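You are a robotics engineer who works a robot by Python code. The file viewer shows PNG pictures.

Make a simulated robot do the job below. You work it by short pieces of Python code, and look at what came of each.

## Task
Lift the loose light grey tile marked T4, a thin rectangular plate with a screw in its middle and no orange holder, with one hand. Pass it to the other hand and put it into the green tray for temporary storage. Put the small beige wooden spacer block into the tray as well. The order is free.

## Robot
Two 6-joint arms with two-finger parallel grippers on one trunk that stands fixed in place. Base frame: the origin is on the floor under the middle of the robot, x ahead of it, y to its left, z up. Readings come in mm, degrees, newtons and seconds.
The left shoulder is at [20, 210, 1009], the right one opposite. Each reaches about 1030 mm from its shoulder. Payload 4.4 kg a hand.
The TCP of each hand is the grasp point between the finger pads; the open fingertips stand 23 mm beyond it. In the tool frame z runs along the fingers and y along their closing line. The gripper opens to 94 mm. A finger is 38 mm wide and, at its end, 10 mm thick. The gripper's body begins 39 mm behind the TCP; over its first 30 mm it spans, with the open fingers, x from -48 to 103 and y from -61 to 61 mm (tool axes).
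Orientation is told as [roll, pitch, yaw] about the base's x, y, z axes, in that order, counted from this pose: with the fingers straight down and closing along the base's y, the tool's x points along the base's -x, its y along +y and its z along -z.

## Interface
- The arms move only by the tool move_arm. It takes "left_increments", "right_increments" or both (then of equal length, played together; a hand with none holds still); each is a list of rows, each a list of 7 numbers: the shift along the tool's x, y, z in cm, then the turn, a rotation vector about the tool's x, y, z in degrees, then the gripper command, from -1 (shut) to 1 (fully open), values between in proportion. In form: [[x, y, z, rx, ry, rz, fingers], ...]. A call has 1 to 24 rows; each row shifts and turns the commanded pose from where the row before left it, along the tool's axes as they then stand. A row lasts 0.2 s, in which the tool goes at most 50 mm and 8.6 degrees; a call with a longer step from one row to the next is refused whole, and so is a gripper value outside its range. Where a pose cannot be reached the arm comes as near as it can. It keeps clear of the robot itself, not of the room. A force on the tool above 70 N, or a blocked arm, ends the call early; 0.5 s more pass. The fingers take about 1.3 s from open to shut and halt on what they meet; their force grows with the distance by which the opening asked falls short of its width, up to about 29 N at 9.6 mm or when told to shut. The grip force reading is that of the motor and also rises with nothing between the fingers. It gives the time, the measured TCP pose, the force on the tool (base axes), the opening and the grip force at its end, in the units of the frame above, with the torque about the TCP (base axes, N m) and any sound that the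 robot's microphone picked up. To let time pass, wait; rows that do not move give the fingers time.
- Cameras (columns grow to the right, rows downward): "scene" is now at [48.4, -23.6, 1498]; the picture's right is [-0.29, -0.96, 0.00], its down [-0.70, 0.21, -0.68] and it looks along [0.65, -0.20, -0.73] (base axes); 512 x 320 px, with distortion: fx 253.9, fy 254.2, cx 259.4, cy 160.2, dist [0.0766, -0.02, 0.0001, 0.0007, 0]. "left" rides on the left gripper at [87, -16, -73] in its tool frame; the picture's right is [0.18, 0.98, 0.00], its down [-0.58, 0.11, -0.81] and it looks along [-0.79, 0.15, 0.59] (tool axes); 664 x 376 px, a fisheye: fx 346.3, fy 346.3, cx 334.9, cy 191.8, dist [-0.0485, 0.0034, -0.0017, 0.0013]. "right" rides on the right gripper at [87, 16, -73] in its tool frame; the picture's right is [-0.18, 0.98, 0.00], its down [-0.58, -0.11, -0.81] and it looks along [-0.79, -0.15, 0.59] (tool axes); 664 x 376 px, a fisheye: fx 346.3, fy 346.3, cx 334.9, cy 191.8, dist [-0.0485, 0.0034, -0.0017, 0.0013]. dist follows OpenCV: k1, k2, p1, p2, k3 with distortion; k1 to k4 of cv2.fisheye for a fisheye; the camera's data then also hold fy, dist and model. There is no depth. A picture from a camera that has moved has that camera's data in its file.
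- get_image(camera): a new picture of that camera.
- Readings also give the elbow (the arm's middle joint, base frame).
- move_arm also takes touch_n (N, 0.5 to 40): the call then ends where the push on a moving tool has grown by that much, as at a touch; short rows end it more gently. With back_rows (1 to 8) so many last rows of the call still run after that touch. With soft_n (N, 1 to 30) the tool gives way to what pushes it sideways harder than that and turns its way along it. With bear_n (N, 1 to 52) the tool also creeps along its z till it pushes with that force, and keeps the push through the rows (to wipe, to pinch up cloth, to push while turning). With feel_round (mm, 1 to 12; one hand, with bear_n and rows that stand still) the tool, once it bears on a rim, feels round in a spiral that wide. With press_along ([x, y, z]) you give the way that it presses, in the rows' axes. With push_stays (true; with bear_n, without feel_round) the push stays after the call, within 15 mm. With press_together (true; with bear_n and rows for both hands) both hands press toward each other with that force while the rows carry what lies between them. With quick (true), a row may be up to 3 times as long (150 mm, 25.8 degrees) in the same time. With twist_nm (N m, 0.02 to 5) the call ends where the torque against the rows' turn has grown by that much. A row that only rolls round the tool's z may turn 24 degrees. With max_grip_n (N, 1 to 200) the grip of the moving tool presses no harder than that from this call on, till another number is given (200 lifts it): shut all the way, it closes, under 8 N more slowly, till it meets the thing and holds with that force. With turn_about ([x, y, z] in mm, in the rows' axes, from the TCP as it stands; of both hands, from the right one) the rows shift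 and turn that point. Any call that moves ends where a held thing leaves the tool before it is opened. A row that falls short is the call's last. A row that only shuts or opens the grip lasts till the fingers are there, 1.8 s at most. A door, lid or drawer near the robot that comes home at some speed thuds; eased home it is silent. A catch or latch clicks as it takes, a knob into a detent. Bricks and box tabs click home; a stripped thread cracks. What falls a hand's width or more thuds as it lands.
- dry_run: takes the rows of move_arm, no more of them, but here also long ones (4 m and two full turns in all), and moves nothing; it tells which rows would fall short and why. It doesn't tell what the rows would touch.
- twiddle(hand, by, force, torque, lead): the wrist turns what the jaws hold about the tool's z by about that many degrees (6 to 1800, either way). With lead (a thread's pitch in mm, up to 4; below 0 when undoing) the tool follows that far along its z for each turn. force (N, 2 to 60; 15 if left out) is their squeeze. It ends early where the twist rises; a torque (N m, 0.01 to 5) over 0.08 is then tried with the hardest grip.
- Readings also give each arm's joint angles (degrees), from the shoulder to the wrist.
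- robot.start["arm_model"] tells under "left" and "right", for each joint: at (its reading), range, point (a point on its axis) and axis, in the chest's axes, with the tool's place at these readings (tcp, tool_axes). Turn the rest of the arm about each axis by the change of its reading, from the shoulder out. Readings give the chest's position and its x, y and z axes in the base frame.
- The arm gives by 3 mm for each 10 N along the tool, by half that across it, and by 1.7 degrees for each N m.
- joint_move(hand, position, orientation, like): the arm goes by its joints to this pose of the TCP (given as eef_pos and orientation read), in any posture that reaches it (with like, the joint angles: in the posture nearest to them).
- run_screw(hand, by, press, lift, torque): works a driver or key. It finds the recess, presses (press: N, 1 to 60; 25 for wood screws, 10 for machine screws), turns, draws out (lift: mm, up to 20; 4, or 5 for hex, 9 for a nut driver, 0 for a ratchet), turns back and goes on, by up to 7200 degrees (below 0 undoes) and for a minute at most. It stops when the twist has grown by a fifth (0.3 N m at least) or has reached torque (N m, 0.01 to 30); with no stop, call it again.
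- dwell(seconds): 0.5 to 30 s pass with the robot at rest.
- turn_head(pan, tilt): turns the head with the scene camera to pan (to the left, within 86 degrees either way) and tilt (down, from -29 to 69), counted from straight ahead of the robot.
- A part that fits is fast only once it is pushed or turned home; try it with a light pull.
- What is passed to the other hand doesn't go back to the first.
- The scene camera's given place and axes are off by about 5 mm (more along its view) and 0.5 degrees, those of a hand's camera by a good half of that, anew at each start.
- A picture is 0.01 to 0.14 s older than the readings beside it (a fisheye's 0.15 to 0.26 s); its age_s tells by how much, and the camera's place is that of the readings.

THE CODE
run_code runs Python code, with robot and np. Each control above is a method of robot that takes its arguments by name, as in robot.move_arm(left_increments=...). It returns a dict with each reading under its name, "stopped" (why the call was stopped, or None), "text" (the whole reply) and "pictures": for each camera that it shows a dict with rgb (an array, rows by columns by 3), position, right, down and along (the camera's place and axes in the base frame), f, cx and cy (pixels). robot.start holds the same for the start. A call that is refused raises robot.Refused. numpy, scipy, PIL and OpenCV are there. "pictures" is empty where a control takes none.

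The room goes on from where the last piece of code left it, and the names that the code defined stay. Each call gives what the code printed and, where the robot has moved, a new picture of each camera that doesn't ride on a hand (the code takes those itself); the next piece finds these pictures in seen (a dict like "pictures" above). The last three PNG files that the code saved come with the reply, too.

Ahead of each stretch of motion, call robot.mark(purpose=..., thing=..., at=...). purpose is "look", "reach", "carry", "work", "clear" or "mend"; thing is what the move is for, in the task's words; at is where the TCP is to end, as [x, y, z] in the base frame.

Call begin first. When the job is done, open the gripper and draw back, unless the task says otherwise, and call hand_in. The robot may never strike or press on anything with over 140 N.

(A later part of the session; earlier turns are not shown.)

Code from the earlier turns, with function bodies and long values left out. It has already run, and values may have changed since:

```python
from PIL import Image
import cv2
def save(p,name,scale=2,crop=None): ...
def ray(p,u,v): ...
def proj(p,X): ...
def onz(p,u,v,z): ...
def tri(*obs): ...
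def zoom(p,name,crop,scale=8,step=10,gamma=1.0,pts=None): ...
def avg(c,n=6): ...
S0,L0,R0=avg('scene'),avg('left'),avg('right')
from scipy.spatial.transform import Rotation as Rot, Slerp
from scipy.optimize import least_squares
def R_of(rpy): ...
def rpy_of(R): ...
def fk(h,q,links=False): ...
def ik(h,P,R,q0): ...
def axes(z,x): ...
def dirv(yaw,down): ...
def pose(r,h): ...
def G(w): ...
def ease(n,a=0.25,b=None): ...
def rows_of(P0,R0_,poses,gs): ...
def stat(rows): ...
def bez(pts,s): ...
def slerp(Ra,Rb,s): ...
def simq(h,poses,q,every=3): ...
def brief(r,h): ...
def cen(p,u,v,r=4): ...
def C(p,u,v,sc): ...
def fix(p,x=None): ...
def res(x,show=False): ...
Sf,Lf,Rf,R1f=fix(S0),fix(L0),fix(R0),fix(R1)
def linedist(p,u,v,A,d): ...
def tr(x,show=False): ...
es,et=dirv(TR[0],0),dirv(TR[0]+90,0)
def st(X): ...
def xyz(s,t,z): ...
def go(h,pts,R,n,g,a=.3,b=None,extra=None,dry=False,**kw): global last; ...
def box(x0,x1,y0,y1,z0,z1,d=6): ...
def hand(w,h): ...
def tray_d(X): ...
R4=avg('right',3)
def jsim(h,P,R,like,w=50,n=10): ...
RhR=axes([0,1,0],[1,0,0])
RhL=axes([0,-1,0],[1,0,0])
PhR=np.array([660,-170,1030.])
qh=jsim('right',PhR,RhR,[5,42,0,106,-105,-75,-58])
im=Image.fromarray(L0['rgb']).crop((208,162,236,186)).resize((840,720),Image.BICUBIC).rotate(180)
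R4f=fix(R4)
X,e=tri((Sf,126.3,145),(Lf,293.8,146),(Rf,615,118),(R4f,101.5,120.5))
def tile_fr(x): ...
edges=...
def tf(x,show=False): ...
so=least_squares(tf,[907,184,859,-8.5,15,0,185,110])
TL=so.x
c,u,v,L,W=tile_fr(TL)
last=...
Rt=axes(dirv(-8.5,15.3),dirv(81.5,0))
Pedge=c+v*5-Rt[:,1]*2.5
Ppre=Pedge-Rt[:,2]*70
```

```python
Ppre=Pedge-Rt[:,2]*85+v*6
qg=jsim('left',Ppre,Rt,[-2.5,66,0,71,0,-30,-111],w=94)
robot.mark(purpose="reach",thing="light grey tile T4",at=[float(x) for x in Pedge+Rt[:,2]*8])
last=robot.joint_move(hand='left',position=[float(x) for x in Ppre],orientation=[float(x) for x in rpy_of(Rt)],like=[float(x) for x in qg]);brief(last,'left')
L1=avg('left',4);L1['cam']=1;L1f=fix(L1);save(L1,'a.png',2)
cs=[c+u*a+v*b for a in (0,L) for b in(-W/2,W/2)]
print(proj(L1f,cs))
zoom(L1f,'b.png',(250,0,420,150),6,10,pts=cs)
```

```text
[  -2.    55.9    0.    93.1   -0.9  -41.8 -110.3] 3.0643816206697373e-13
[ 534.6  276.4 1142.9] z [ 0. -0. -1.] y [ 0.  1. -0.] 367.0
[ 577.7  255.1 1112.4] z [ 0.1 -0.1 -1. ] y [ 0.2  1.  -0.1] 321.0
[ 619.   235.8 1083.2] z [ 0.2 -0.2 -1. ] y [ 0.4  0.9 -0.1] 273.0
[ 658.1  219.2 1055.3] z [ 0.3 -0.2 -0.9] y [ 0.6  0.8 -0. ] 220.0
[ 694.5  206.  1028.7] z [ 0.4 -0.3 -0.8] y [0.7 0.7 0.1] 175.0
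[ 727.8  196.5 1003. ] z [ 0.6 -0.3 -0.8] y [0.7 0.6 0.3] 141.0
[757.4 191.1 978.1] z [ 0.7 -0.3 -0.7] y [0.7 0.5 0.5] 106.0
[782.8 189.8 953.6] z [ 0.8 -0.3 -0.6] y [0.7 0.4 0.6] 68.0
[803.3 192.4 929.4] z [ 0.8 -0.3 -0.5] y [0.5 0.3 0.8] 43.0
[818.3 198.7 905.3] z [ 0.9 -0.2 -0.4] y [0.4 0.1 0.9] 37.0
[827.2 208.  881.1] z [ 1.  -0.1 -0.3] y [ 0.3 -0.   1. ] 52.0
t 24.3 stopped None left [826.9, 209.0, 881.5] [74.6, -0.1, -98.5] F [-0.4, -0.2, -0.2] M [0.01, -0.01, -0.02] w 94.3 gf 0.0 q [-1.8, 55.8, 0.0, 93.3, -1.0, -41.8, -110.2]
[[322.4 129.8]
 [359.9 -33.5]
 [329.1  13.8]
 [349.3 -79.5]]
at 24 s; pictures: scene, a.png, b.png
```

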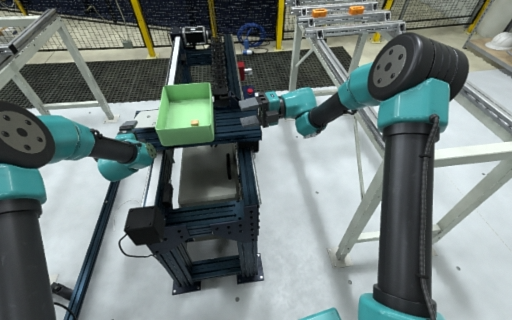

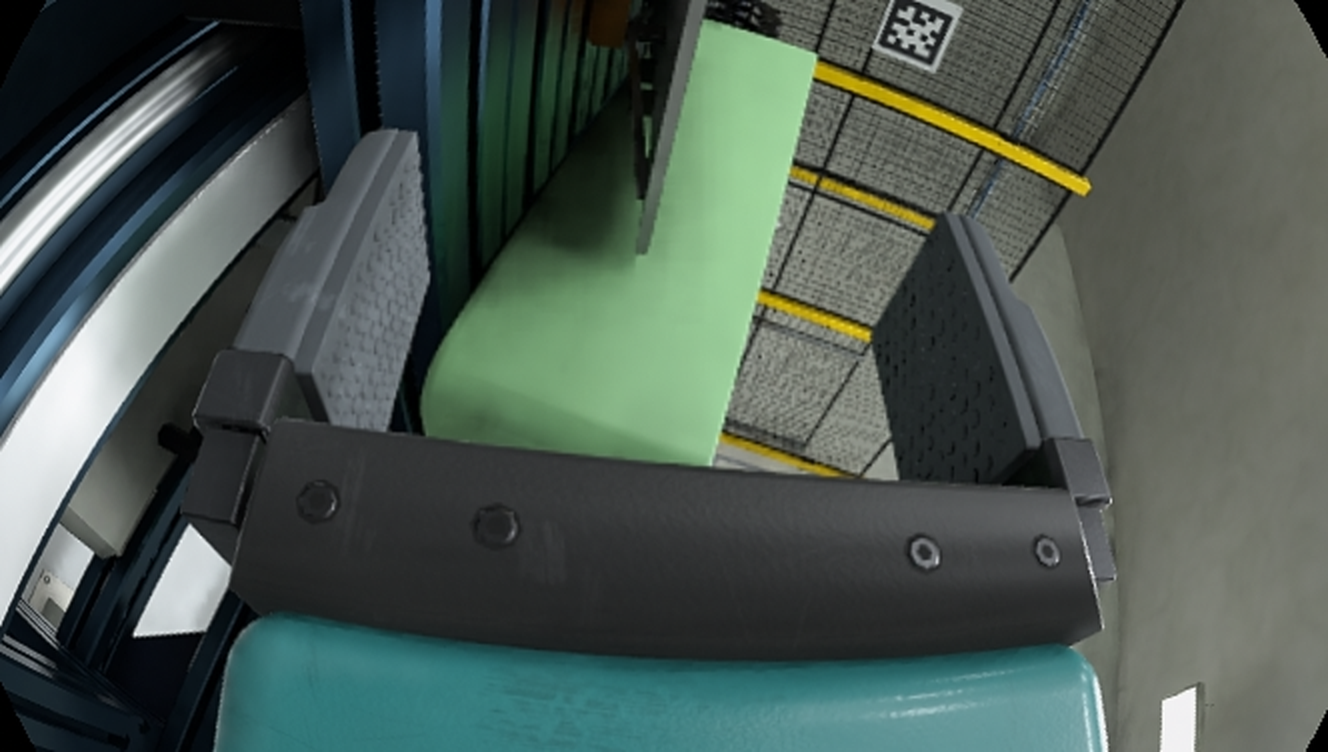

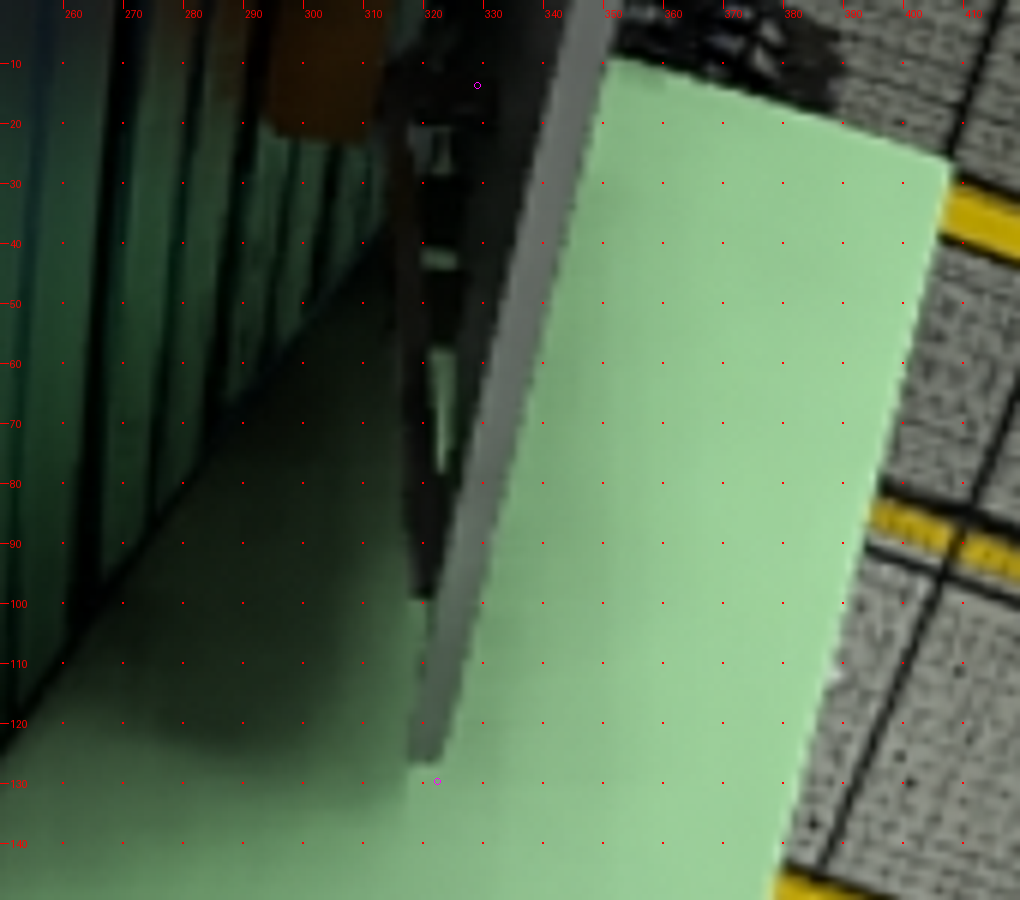

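```python
L1=avg('left',12);L1['cam']=1;L1f=fix(L1)
zoom(L1f,'a.png',(260,0,380,135),8,10,gamma=.45)
R5=avg('right',6);R5['cam']=2;save(R5,'b.png',2)
zoom(L0,'c.png',(530,200,664,320),7,20)
print(L1['rgb'][10,302],L1['rgb'][60,333],L1['rgb'][40,317],L1['rgb'][40,331])
```

```text
[32 19  4] [ 98 107 100] [16 16 12] [16 20 16]
at 24 s; pictures: a.png, b.png, c.png
```

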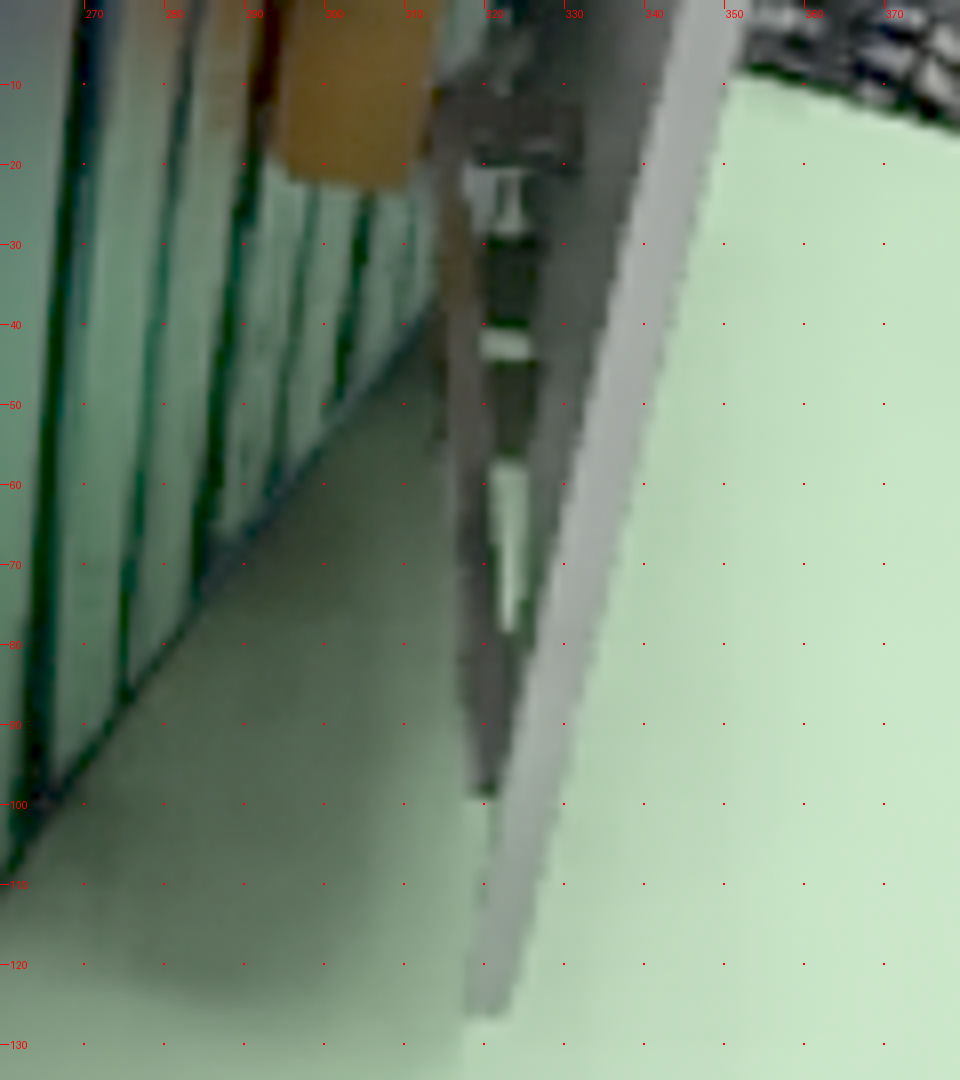

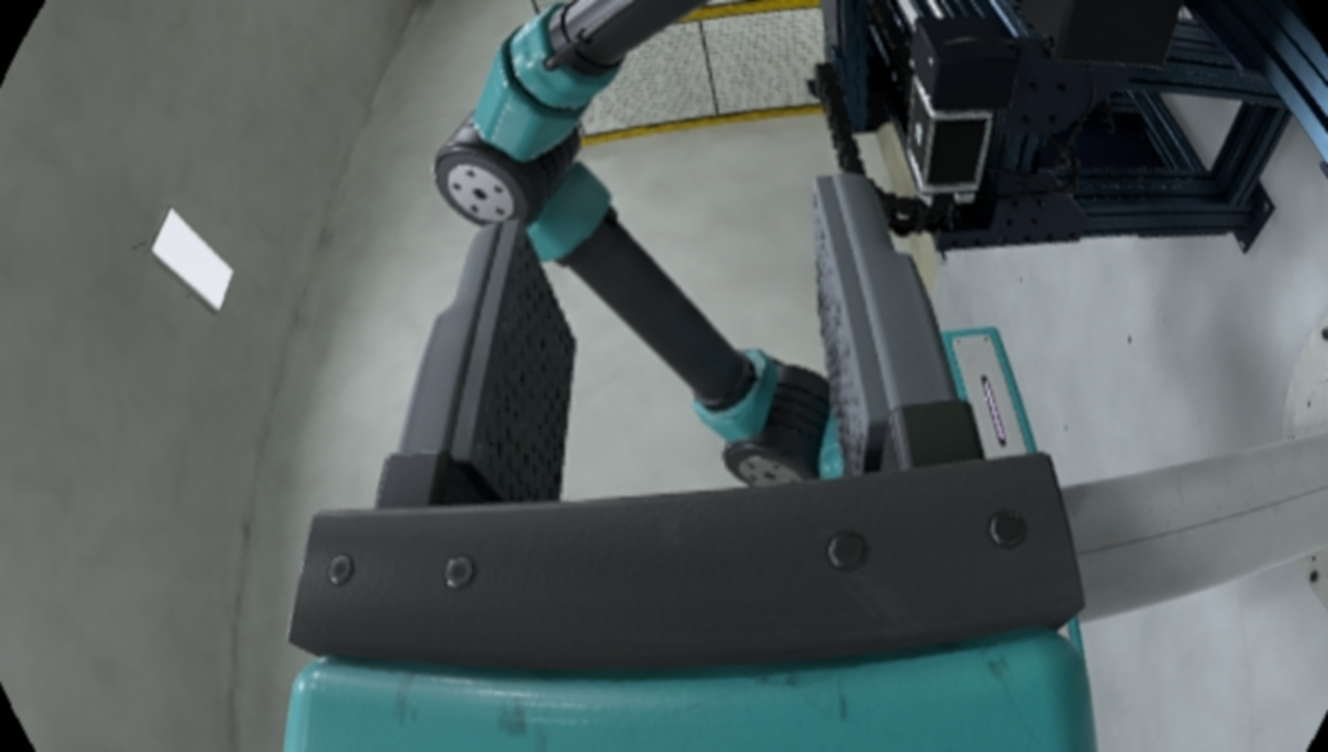

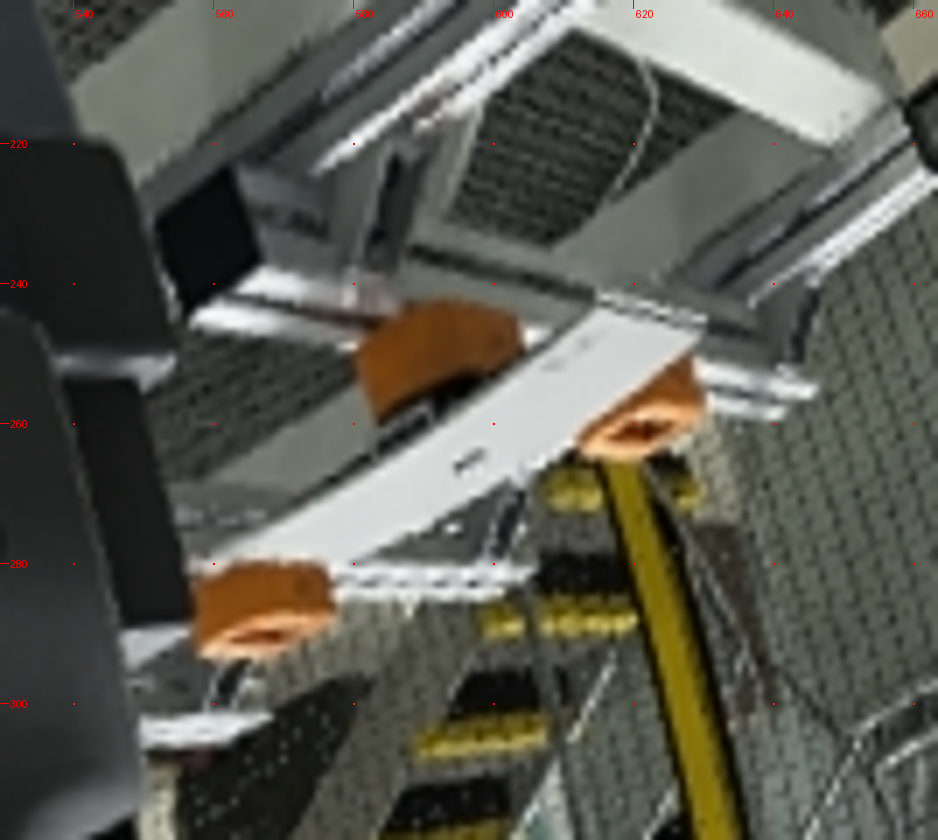

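```python
n=np.cross(u,v)
def tl(X): X=np.array(X)-c;return np.array([X@u,X@v,X@n])
print('cam',tl(L1f['position']))
def along(p,uu,vv,key,vals):
    o,d=ray(p,uu,vv);o2=tl(o);d2=np.array([d@u,d@v,d@n]);return [o2+d2*(x-o2[key])/d2[key] for x in vals]
for nm,uv in [('edge corner top',(323,126.5)),('edge corner bot',(317.5,126.3)),('edge top',(352.5,1)),('edge bot',(344,1))]: print(nm,along(L1f,*uv,0,[0]))
for nm,uv in [('spring end bot',(318,99)),('spring end top',(321.8,99)),('spring mid',(313.5,14)),('pin1',(322,50)),('pin2',(322,35))]: print(nm,along(L1f,*uv,0,[5,15,30,60,90,130]))
for nm,uv in [('brown bot',(293,19)),('brown bot2',(295.5,0)),('brown bot3',(297,22)),('brown top',(311,23)),('brown top2',(315,0))]: print(nm,st(onz(L1f,*uv,804.5)),along(L1f,*uv,0,[60,75,90,105]))
print(L0['rgb'][111,63],L0['rgb'][116,71],L0['rgb'][248,592],L0['rgb'][284,565])
```

```text
cam [-159.5   96.5  -17.5]
edge corner top [array([  0. , -51.4,  -0.1])]
edge corner bot [array([  0. , -51.8,  -3.5])]
edge top [array([ 0. , 35.2,  0.4])]
edge bot [array([ 0. , 34.4, -3.5])]
spring end bot [array([  5. , -33.9,  -6. ]), array([ 15. , -41.8,  -5.3]), array([ 30. , -53.7,  -4.3]), array([ 60. , -77.4,  -2.2]), array([  90. , -101.2,   -0.1]), array([ 130. , -132.9,    2.7])]
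spring end top [array([  5. , -33.5,  -3.8]), array([ 15. , -41.4,  -2.9]), array([ 30. , -53.2,  -1.7]), array([ 60. , -76.9,   0.8]), array([  90. , -100.6,    3.3]), array([ 130. , -132.2,    6.7])]
spring mid [array([  5. ,  22.3, -16.8]), array([ 15. ,  17.8, -16.7]), array([ 30. ,  11.1, -16.7]), array([ 60. ,  -2.4, -16.5]), array([ 90. , -16. , -16.4]), array([130. , -34. , -16.2])]
pin1 [array([ 5.,  1., -9.]), array([15. , -4.8, -8.5]), array([ 30. , -13.5,  -7.7]), array([ 60. , -30.9,  -6.2]), array([ 90. , -48.3,  -4.7]), array([130. , -71.6,  -2.6])]
pin2 [array([  5. ,  10.4, -10.5]), array([ 15. ,   5.2, -10.1]), array([30. , -2.6, -9.5]), array([ 60. , -18.3,  -8.2]), array([ 90. , -34. ,  -6.9]), array([130. , -54.9,  -5.2])]
brown bot [954.5 302.  804.5] [array([ 60. ,  -8.4, -29.8]), array([ 75. , -15.6, -30.7]), array([ 90. , -22.7, -31.5]), array([105. , -29.9, -32.4])]
brown bot2 [953.3 320.2 804.5] [array([ 60. ,   6.7, -30. ]), array([ 75. ,   0.5, -30.8]), array([ 90. ,  -5.6, -31.6]), array([105. , -11.7, -32.5])]
brown bot3 [966.7 294.1 804.5] [array([ 60. , -10.4, -26.8]), array([ 75. , -17.7, -27.5]), array([ 90. , -25. , -28.1]), array([105. , -32.3, -28.7])]
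brown top [1013.8  273.7  804.5] [array([ 60. ,  -9.8, -17.2]), array([ 75. , -17.1, -17.2]), array([ 90. , -24.4, -17.1]), array([105. , -31.6, -17.1])]
brown top2 [1012.7  300.4  804.5] [array([ 60. ,   8.5, -17.2]), array([ 75. ,   2.5, -17.2]), array([ 90. ,  -3.5, -17.1]), array([105. ,  -9.5, -17.1])]
[82 66 46] [110  93  62] [96 54 16] [130  71  18]
at 24 s; pictures: none, as the robot has not moved
```

```python
def rect(p,a0,a1,b0,b1,res=0.08):
    A,B=np.meshgrid(np.arange(a0,a1,res),np.arange(b1,b0,-res))
    X=c+A.reshape(-1,1)*u+B.reshape(-1,1)*v
    uv=proj(p,X).astype(np.float32)
    return cv2.remap(p['rgb'],uv[:,0].reshape(A.shape),uv[:,1].reshape(A.shape),cv2.INTER_LANCZOS4)
im=rect(Lf,5,65,-53,-18).mean(2);bg=np.percentile(im,85,axis=1,keepdims=True);im=np.clip((im/bg-.7)/.33,0,1)
im=Image.fromarray((im*255).astype(np.uint8));o=Image.new('L',(900,440),255);o.paste(im,(0,0));o.paste(im.resize((100,58),Image.LANCZOS),(780,100));o.save('a.png')
```

```text
at 24 s; pictures: a.png
```

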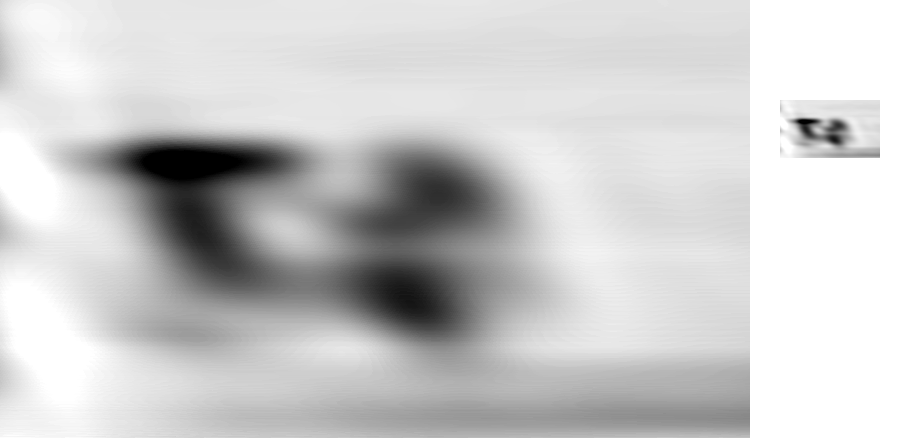

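```python
Pgt=c+u*6+v*2-n*1.6
go('left',[Pgt],Rt,9,G(36),a=.45,b=.3)
print(tl(last['left_eef_pos']))
L2=avg('left',6);L2['cam']=1;L2f=fix(L2);save(L2,'a.png',2)
zoom(L2f,'b.png',(250,0,420,240),4,10,gamma=.5,pts=cs)
```

```text
9 rows max mm 16.37845998720198 max deg 0.025141492438574577
t 26.5 stopped None left [913.9, 184.0, 857.3] [74.6, -0.1, -98.5] F [0.1, -0.2, -0.7] M [-0.01, 0.0, -0.03] w 35.2 gf 0.0 q [-2.7, 66.2, 0.0, 72.1, 0.4, -30.9, -110.9]
   left joints allow a turn about the tool's z of: [60.0, -280.0]
[ 7.4  0.1 -2. ]
at 26 s; pictures: scene, a.png, b.png
```

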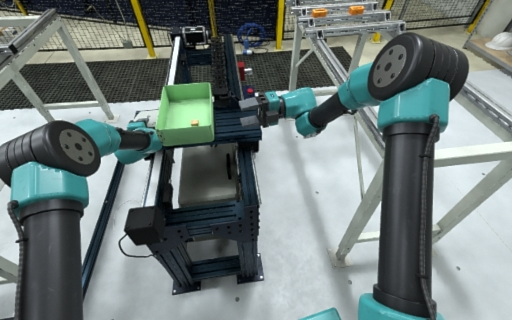

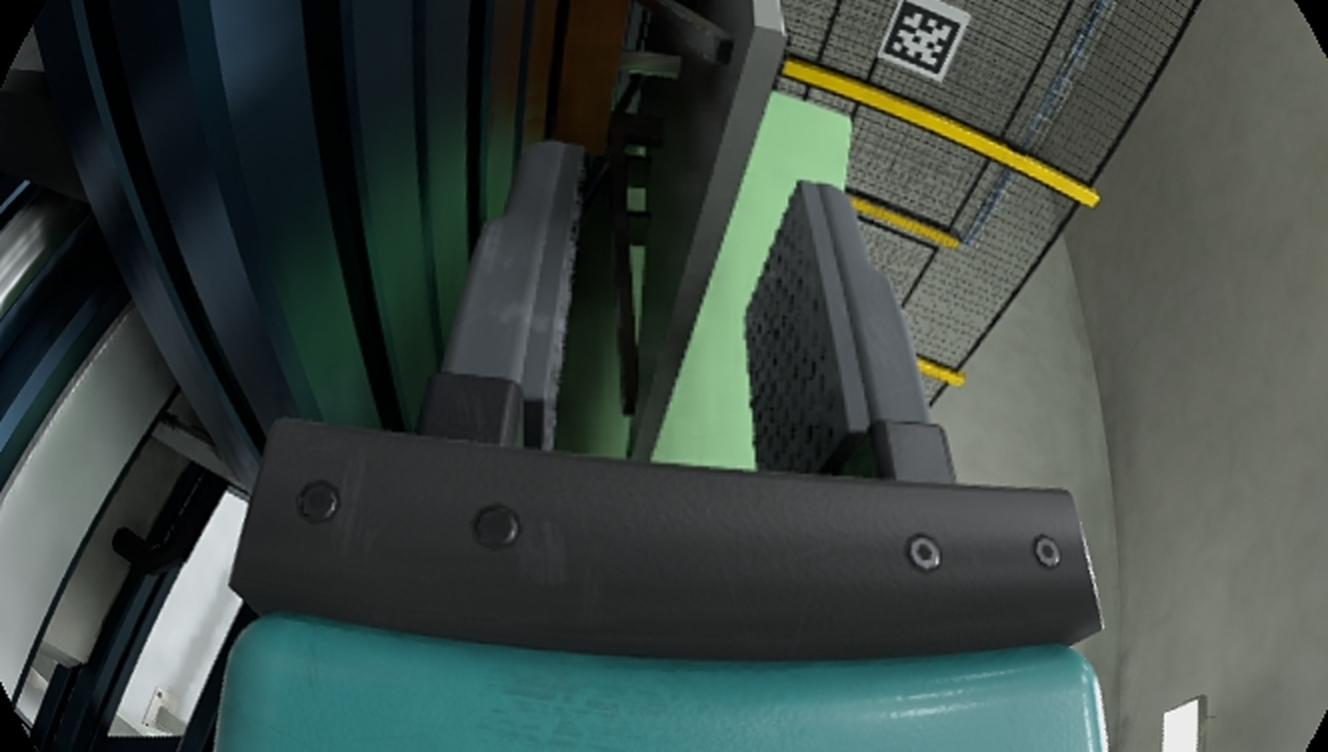

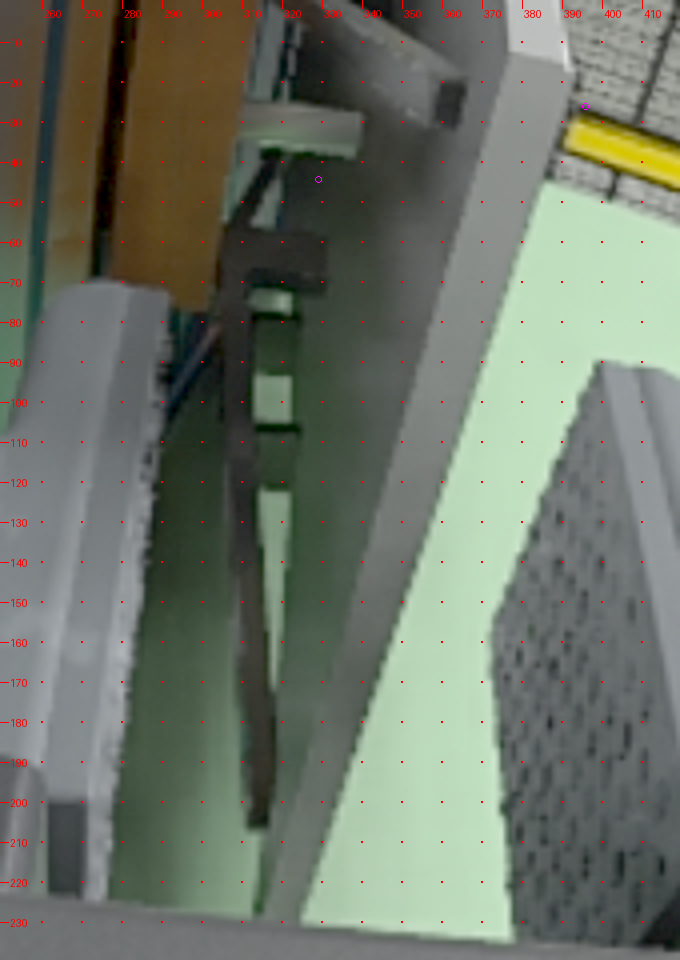

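```python
X,e=tri((L2f,391,17),(Lf,274.5,180.2),(R4f,74,105.8));print('left corner top',tl(X),e)
print(along(L2f,391,17,1,[52,55,58]),along(L2f,377,13.5,1,[55]))
print('edge',along(L2f,325,229,0,[2]),along(L2f,315.5,228,0,[2]))
X,e=tri((L2f,314,206),(L1f,320,99));print('spring end R',tl(X),e)
print('spring end L',along(L2f,364.5,25,2,[-4.5,-5.5]))
X,e=tri((L2f,301,77),(L1f,311,23));print('brown corner',tl(X),st(X),e)
X,e=tri((L2f,318,114),(L1f,322.5,50.5));print('pin1',tl(X),e)
X,e=tri((L2f,318,86),(L1f,322.5,35));print('pin2',tl(X),e)
X,e=tri((L2f,322,64),(L1f,325,15.5));print('pin3',tl(X),e)
print('brown bottom',[st(onz(L2f,*uv,804.5)) for uv in[(277,68),(283.5,2)]],[tl(onz(L2f,*uv,804.5)) for uv in[(277,68),(283.5,2)]])
print('brown top',along(L2f,314.5,2,1,[0,15,30]),along(L2f,304,55,1,[-15,0]))
zoom(L2f,'b.png',(250,0,360,100),9,10,gamma=.5)
```

```text
left corner top [ 2.  55.  -1.2] [0.5, 1.3, 1.6]
[array([10.4, 52. ,  0.9]), array([ 3.2, 55. , -0.9]), array([-4.1, 58. , -2.7])] [array([ 3.4, 55. , -4.1])]
edge [array([  2. , -37.1,  -1. ])] [array([  2. , -37. ,  -4.9])]
spring end R [ 16.8 -43.1  -4.7] [0.7, 0.7]
spring end L [array([13.2, 46.9, -4.5]), array([ 7.3, 49.6, -5.5])]
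brown corner [ 77.6 -18.3 -17.8] [936.4 311.1 824. ] [0.7, 0.7]
pin1 [ 75.9 -40.7  -5.6] [0.7, 0.7]
pin2 [100.9 -39.7  -6.8] [0.8, 0.8]
pin3 [ 87.4 -14.7  -8.1] [0.5, 0.5]
brown bottom [array([951.2, 302. , 804.5]), array([948.5, 345.3, 804.5])] [array([ 96.8, -27.4, -32.9]), array([ 94.8,  15.8, -33.1])]
brown top [array([138.7,   0. , -17.7]), array([101.9,  15. , -17.8]), array([ 65.2,  30. , -18. ])] [array([ 94.5, -15. , -18.7]), array([ 69.9,   0. , -18.7])]
at 26 s; pictures: b.png
```

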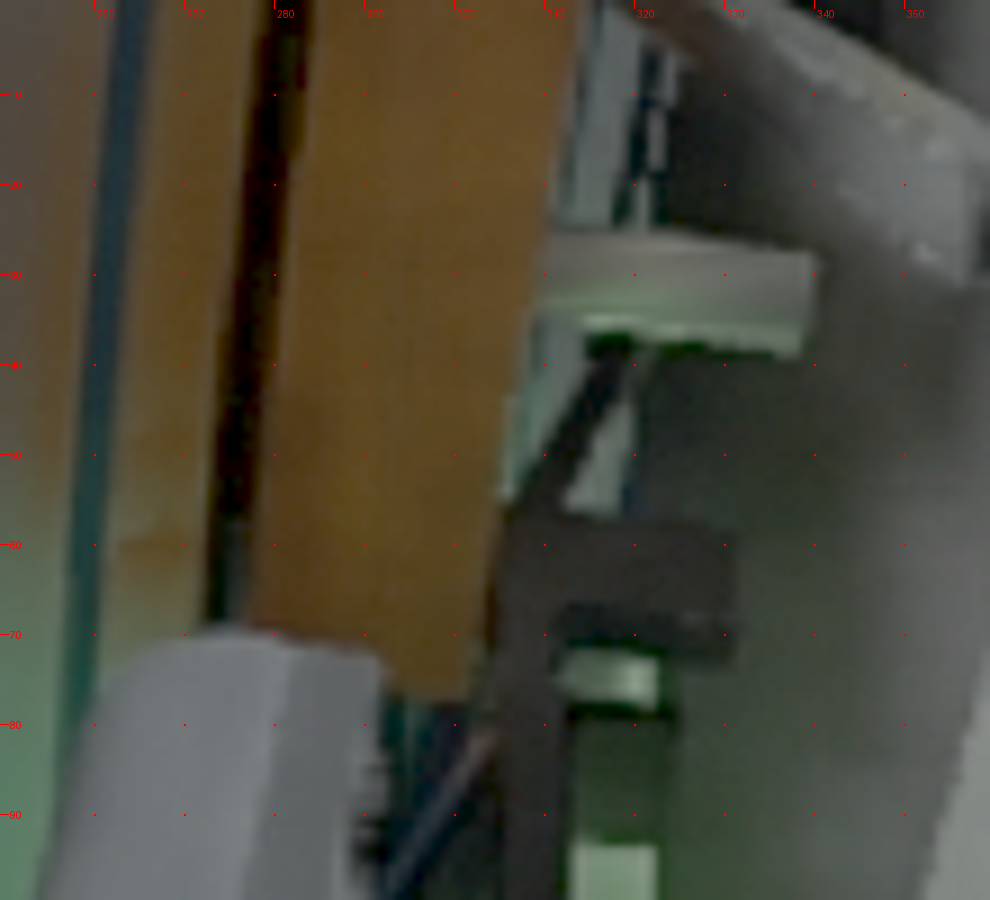

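```python
last=robot.move_arm(left_increments=[[0,0,0,0,0,0,-1]]);brief(last,'left')
L3=avg('left',3);L3['cam']=1;save(L3,'a.png',2)
if 0.3<last['left_width']<7 and np.linalg.norm(last['left_contact_force'])<15:
    robot.mark(purpose="carry",thing="light grey tile T4",at=[660.,85.,1030.])
    P0,Ra=pose(last,'left')
    go('left',[P0+n*45+et*8,P0+[0,0,100]+et*15-es*15],axes(dirv(-8.5,11),dirv(81.5,0)),8,-1,a=.45,b=.3)
    L4=avg('left',4);L4['cam']=1;save(L4,'b.png',2)
```

```text
t 27.6 stopped None left [913.3, 183.6, 859.4] [75.7, 0.1, -98.4] F [0.2, 0.4, 3.8] M [-0.24, -0.65, 0.01] w 4.4 gf 28.6 q [-2.7, 66.3, 0.0, 72.2, -0.1, -32.2, -110.8]
   left joints allow a turn about the tool's z of: [60.0, -280.0]
8 rows max mm 21.67173714061469 max deg 0.6606209393739257
t 29.5 stopped None left [902.0, 201.5, 958.3] [77.9, -0.1, -98.5] F [-0.6, -0.3, -1.3] M [0.01, 0.1, -0.01] w 3.8 gf 28.8 q [-4.0, 56.7, 0.0, 77.4, 0.4, -29.8, -110.7]
   left joints allow a turn about the tool's z of: [60.0, -280.0]
at 30 s; pictures: scene, a.png, b.png
```

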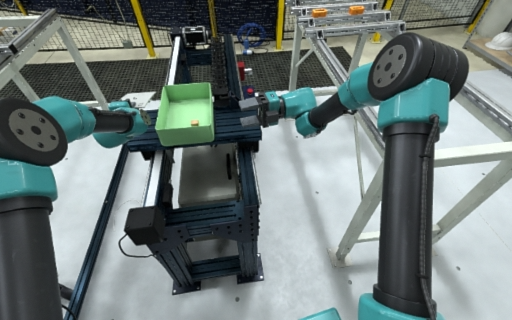

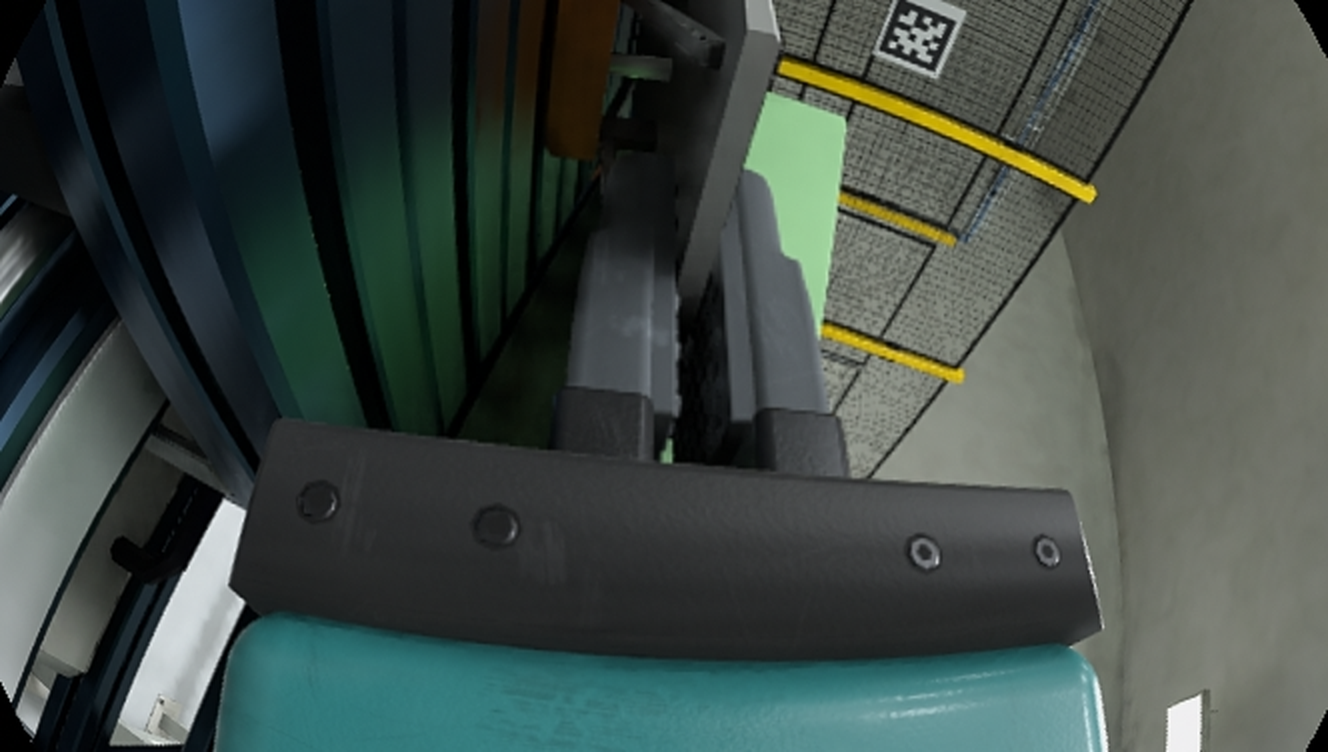

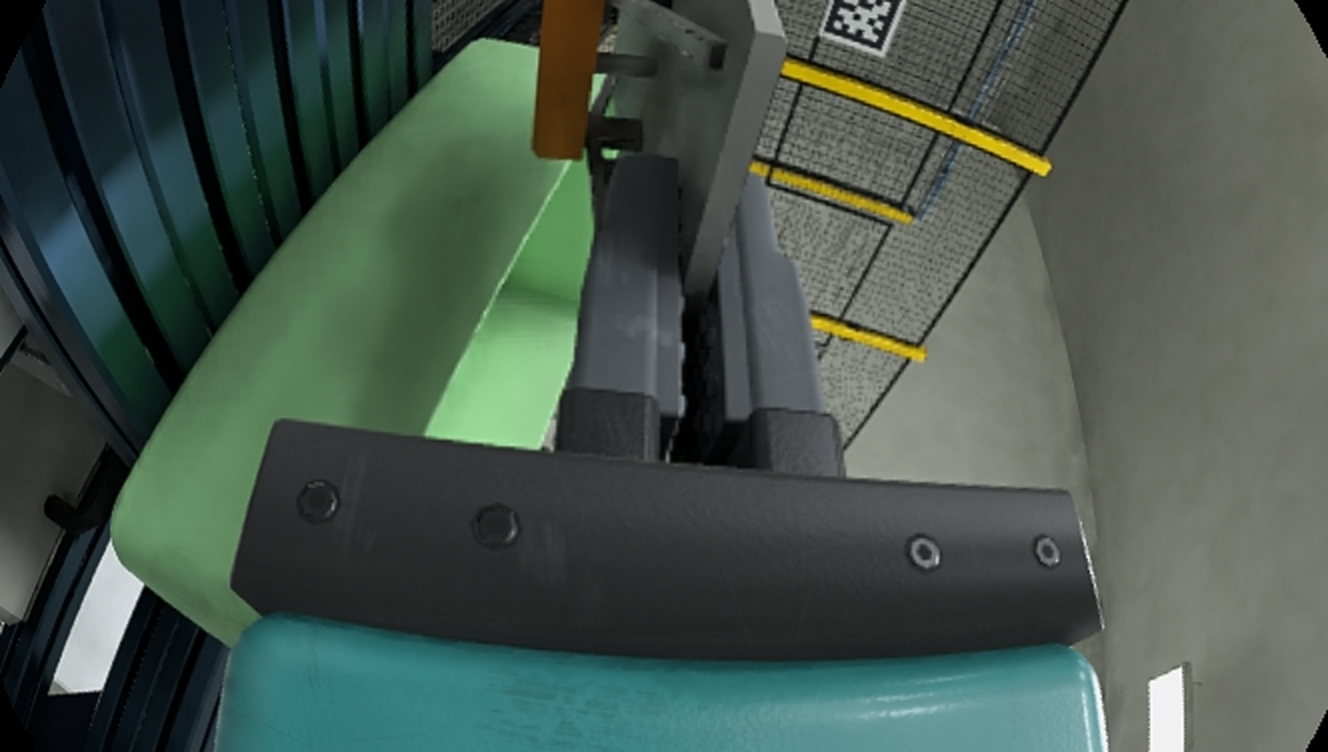

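```python
TILE_L=np.r_[box(-55,55,-4,4,-6,180),box(-50,50,-18,0,10,165),box(-45,45,-33,0,68,102)]
P0,Ra=pose(last,'left');PhL=np.array([660,85,1030.])
cp=[P0+[-50,10,55],PhL+[90,55,0],PhL]
HL=np.concatenate(list(hand(4,'left').values())+[TILE_L])
Pr,Rr=pose(last,'right');HRw=np.concatenate(list(hand(52,'right').values()))@Rr.T+Pr
from scipy.spatial import cKDTree
kd=cKDTree(HRw)
for s in ease(16,.3):
    p=bez([P0]+cp,s);r=slerp(Ra,RhL,s);X=HL@r.T+p;print(p,tray_d(X).min().round(),kd.query(X)[0].min().round())
go('left',cp,RhL,16,-1,a=.3,dry=True)
```

```text
[900.6 201.8 959.8] 28.0 324.0
[896.2 202.3 964.3] 25.0 330.0
[888.3 202.4 971.4] 26.0 337.0
[876.4 200.9 980.4] 34.0 343.0
[859.5 196.5 990.7] 45.0 332.0
[ 839.7  189.1 1000.2] 56.0 311.0
[ 818.4  179.3 1008.2] 65.0 277.0
[ 795.9  167.6 1014.8] 73.0 237.0
[ 772.4  154.3 1020.1] 81.0 188.0
[ 748.3  139.8 1024.1] 86.0 140.0
[ 723.7  124.7 1027. ] 93.0 97.0
[ 700.7  110.3 1028.8] 107.0 71.0
[ 682.8   99.1 1029.6] 104.0 63.0
[ 670.1   91.2 1029.9] 104.0 60.0
[ 662.5   86.5 1030. ] 105.0 57.0
[ 660.   85. 1030.] 106.0 56.0
16 rows max mm 29.007619403497333 max deg 7.341724582260379
2 [888.3 202.4 971.4] [ -2.6  54.1   0.   82.8 -15.  -31.9 -98.7] 0.0
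5 [ 839.7  189.1 1000.2] [  1.9  48.5   0.   93.9 -50.  -41.7 -75.6] 0.0
8 [ 772.4  154.3 1020.1] [  5.3  45.2   0.  100.4 -76.9 -55.3 -63.2] 0.0
11 [ 700.7  110.3 1028.8] [  5.9  44.5   0.  103.7 -95.8 -68.5 -59. ] 0.0
14 [ 662.5   86.5 1030. ] [   5.3   44.9    0.   104.5 -104.3  -75.   -58.6] 0.0
15 [ 660.   85. 1030.] [   5.3   45.     0.   104.6 -104.9  -75.4  -58.6] 0.0
every row is in reach
at 30 s; pictures: scene
```

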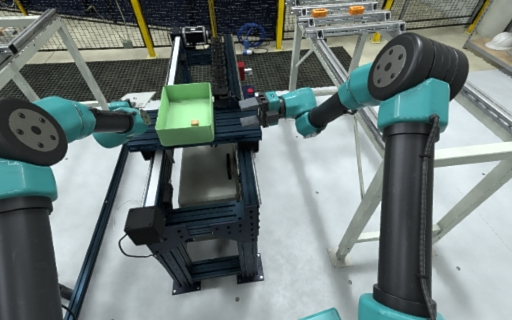

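```python
robot.mark(purpose="carry",thing="light grey tile T4",at=[660.,85.,1030.])
go('left',cp,RhL,16,-1,a=.3)
L5=avg('left',4);L5['cam']=1;R6=avg('right',6);R6['cam']=2;S2=avg('scene',8);S2['cam']=0
L5f,R6f,S2f=fix(L5),fix(R6),fix(S2)
Pl,Rl=pose(last,'left');cs2=[Pl+Rl@np.array([x,0,z]) for x in(-53,55) for z in(-5,176)]
save(R6,'a.png',2);zoom(R6f,'b.png',(270,0,410,160),6,10,pts=cs2,gamma=.7)
uv=proj(S2f,cs2).mean(0).astype(int);zoom(S2f,'c.png',(uv[0]-55,uv[1]-35,uv[0]+55,uv[1]+35),10,10,pts=cs2)
```

```text
16 rows max mm 29.007619403497333 max deg 7.341724582260379
t 33.2 stopped None left [660.8, 86.9, 1028.8] [89.8, 0.2, 180.0] F [-0.3, -0.2, -1.0] M [0.13, 0.0, -0.03] w 3.8 gf 29.1 q [5.6, 45.0, 0.0, 104.6, -105.3, -75.4, -58.9]
   left joints allow a turn about the tool's z of: [110.0, -230.0]
at 33 s; pictures: scene, a.png, b.png, c.png
```

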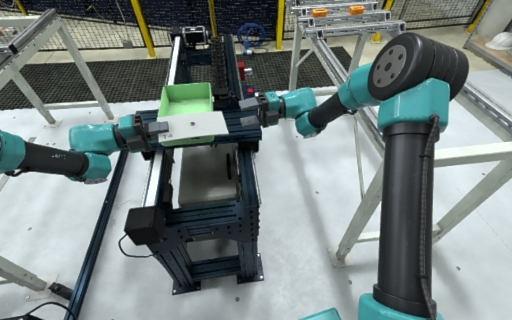

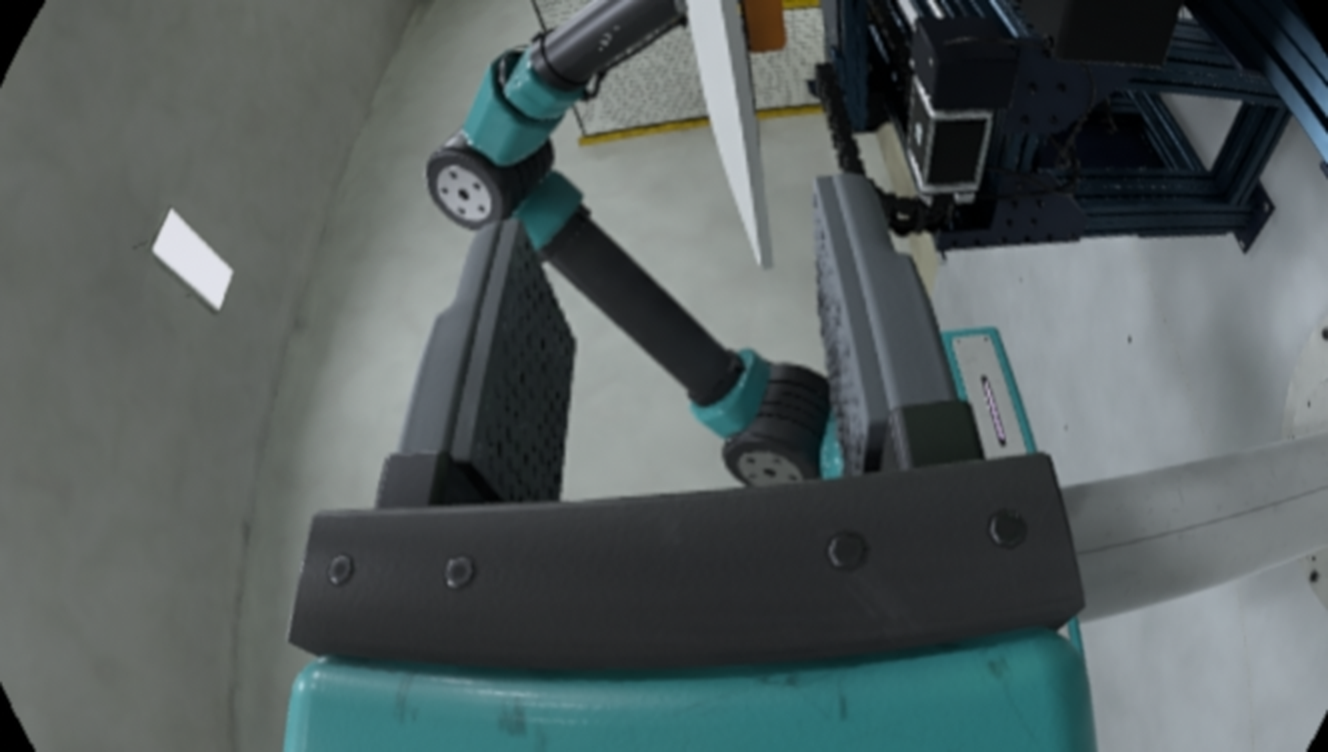

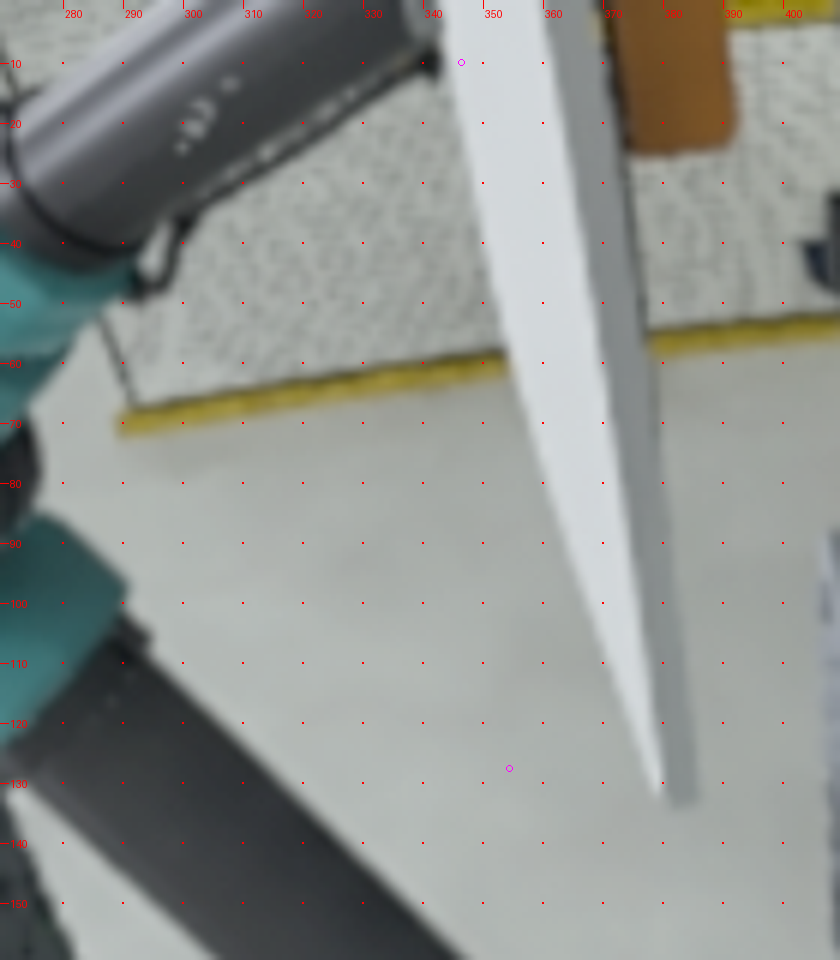

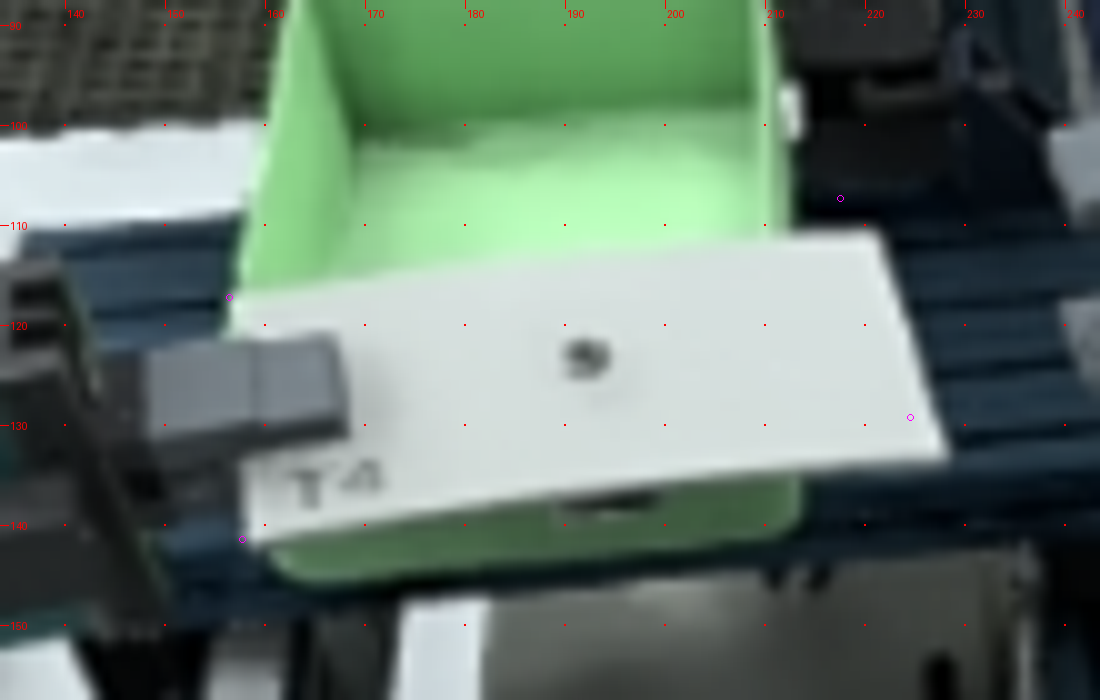

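```python
X,e=tri((S2f,228.6,133.3),(R6f,379.8,133.5));print(X,e)
def onx(p,u,v,x,k=0):
    o,d=ray(p,u,v); return o+d*(x-o[k])/d[k]
A=onz(S2f,158,142.2,1030.5);print('held corners',A,onz(S2f,156.3,117.3,1030.5))
g=R6['rgb'].astype(float).mean(2);pts=[];e1=[];e2=[]
for vv in range(3,126,6):
    u0=int(np.interp(vv,[5,35,79,114,133],[344,350,360,372,379.5]));d=np.diff(g[vv,u0-4:u0+5]);d=np.clip(d,0,None)**2
    uu=u0-3.5+(d*np.arange(8)).sum()/d.sum();pts.append(onx(R6f,uu,vv,X[0]))
pts=np.array(pts+[X]);print(pts[::2])
k=np.polyfit(pts[:,1],pts[:,2],2);print('R',1/(2*k[0]),'slopes',[np.degrees(np.arctan(np.polyval(np.polyder(k),y))) for y in (X[1]+14,0,78)],'z at left tcp',np.polyval(k,87))
print('end edge top',[onx(R6f,*uv,X[1],1) for uv in [(360.3,2),(370,60),(379.5,130)]],'bottom',[onx(R6f,*uv,X[1],1) for uv in [(369,2),(378,60),(385.7,130)]])
print('far corner',onz(S2f,221.3,110.3,X[2]))
print(pose(last,'right'))
```

```text
[ 607.6  -98.2 1012.2] [1.5, 1.5]
held corners [ 602.6   91.  1030.5] [ 713.9   92.1 1030.5]
[[ 607.6  114.  1031.3]
 [ 607.6   79.8 1030.5]
 [ 607.6   50.5 1028.6]
 [ 607.6   25.5 1027.4]
 [ 607.6    3.6 1025.7]
 [ 607.6  -15.7 1024.2]
 [ 607.6  -32.9 1022.4]
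 [ 607.6  -48.4 1020.6]
 [ 607.6  -62.4 1018.5]
 [ 607.6  -75.2 1016.5]
 [ 607.6  -86.9 1015. ]]
R -1371.5433495985776 slopes [np.float64(8.666710042372928), np.float64(5.199747564875763), np.float64(1.954886205001981)] z at left tcp 1030.6810145411134
end edge top [array([ 692.9,  -98.2, 1013.1]), array([ 660.8,  -98.2, 1013. ]), array([ 612.2,  -98.2, 1013. ])] bottom [array([ 692.3,  -98.2, 1009.4]), array([ 660.2,  -98.2, 1009.1]), array([ 611.6,  -98.2, 1009.5])]
far corner [ 720.1  -99.8 1012.2]
(array([ 661.2, -169.5, 1030.6]), array([[ 1., -0., -0.],
       [ 0., -0.,  1.],
       [-0., -1., -0.]]))
at 33 s; pictures: none, as the robot has not moved
```

```python
Rg=axes(dirv(90,-9),[1,0,0]);PgR=np.array([661.5,-91.,1012.3])
robot.mark(purpose="reach",thing="light grey tile T4",at=[float(x) for x in PgR])
go('right',[PgR-Rg[:,2]*55,PgR-Rg[:,2]*30,PgR],Rg,8,(G(52),G(34)),a=.35)
R7=avg('right',6);R7['cam']=2;R7f=fix(R7);save(R7,'a.png',2)
zoom(R7f,'b.png',(260,0,420,240),4,10,gamma=.6)
```

```text
8 rows max mm 15.22809445404345 max deg 1.750100057103658
t 35.1 stopped None right [660.0, -91.6, 1010.4] [-99.2, 0.2, -179.8] F [0.5, -0.4, 0.4] M [-0.03, 0.0, 0.02] w 34.2 gf 0.1 q [6.7, 48.8, 0.0, 104.6, -101.1, -83.4, -63.5]
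   right joints allow a turn about the tool's z of: [230.0, -100.0]
at 35 s; pictures: scene, a.png, b.png
```

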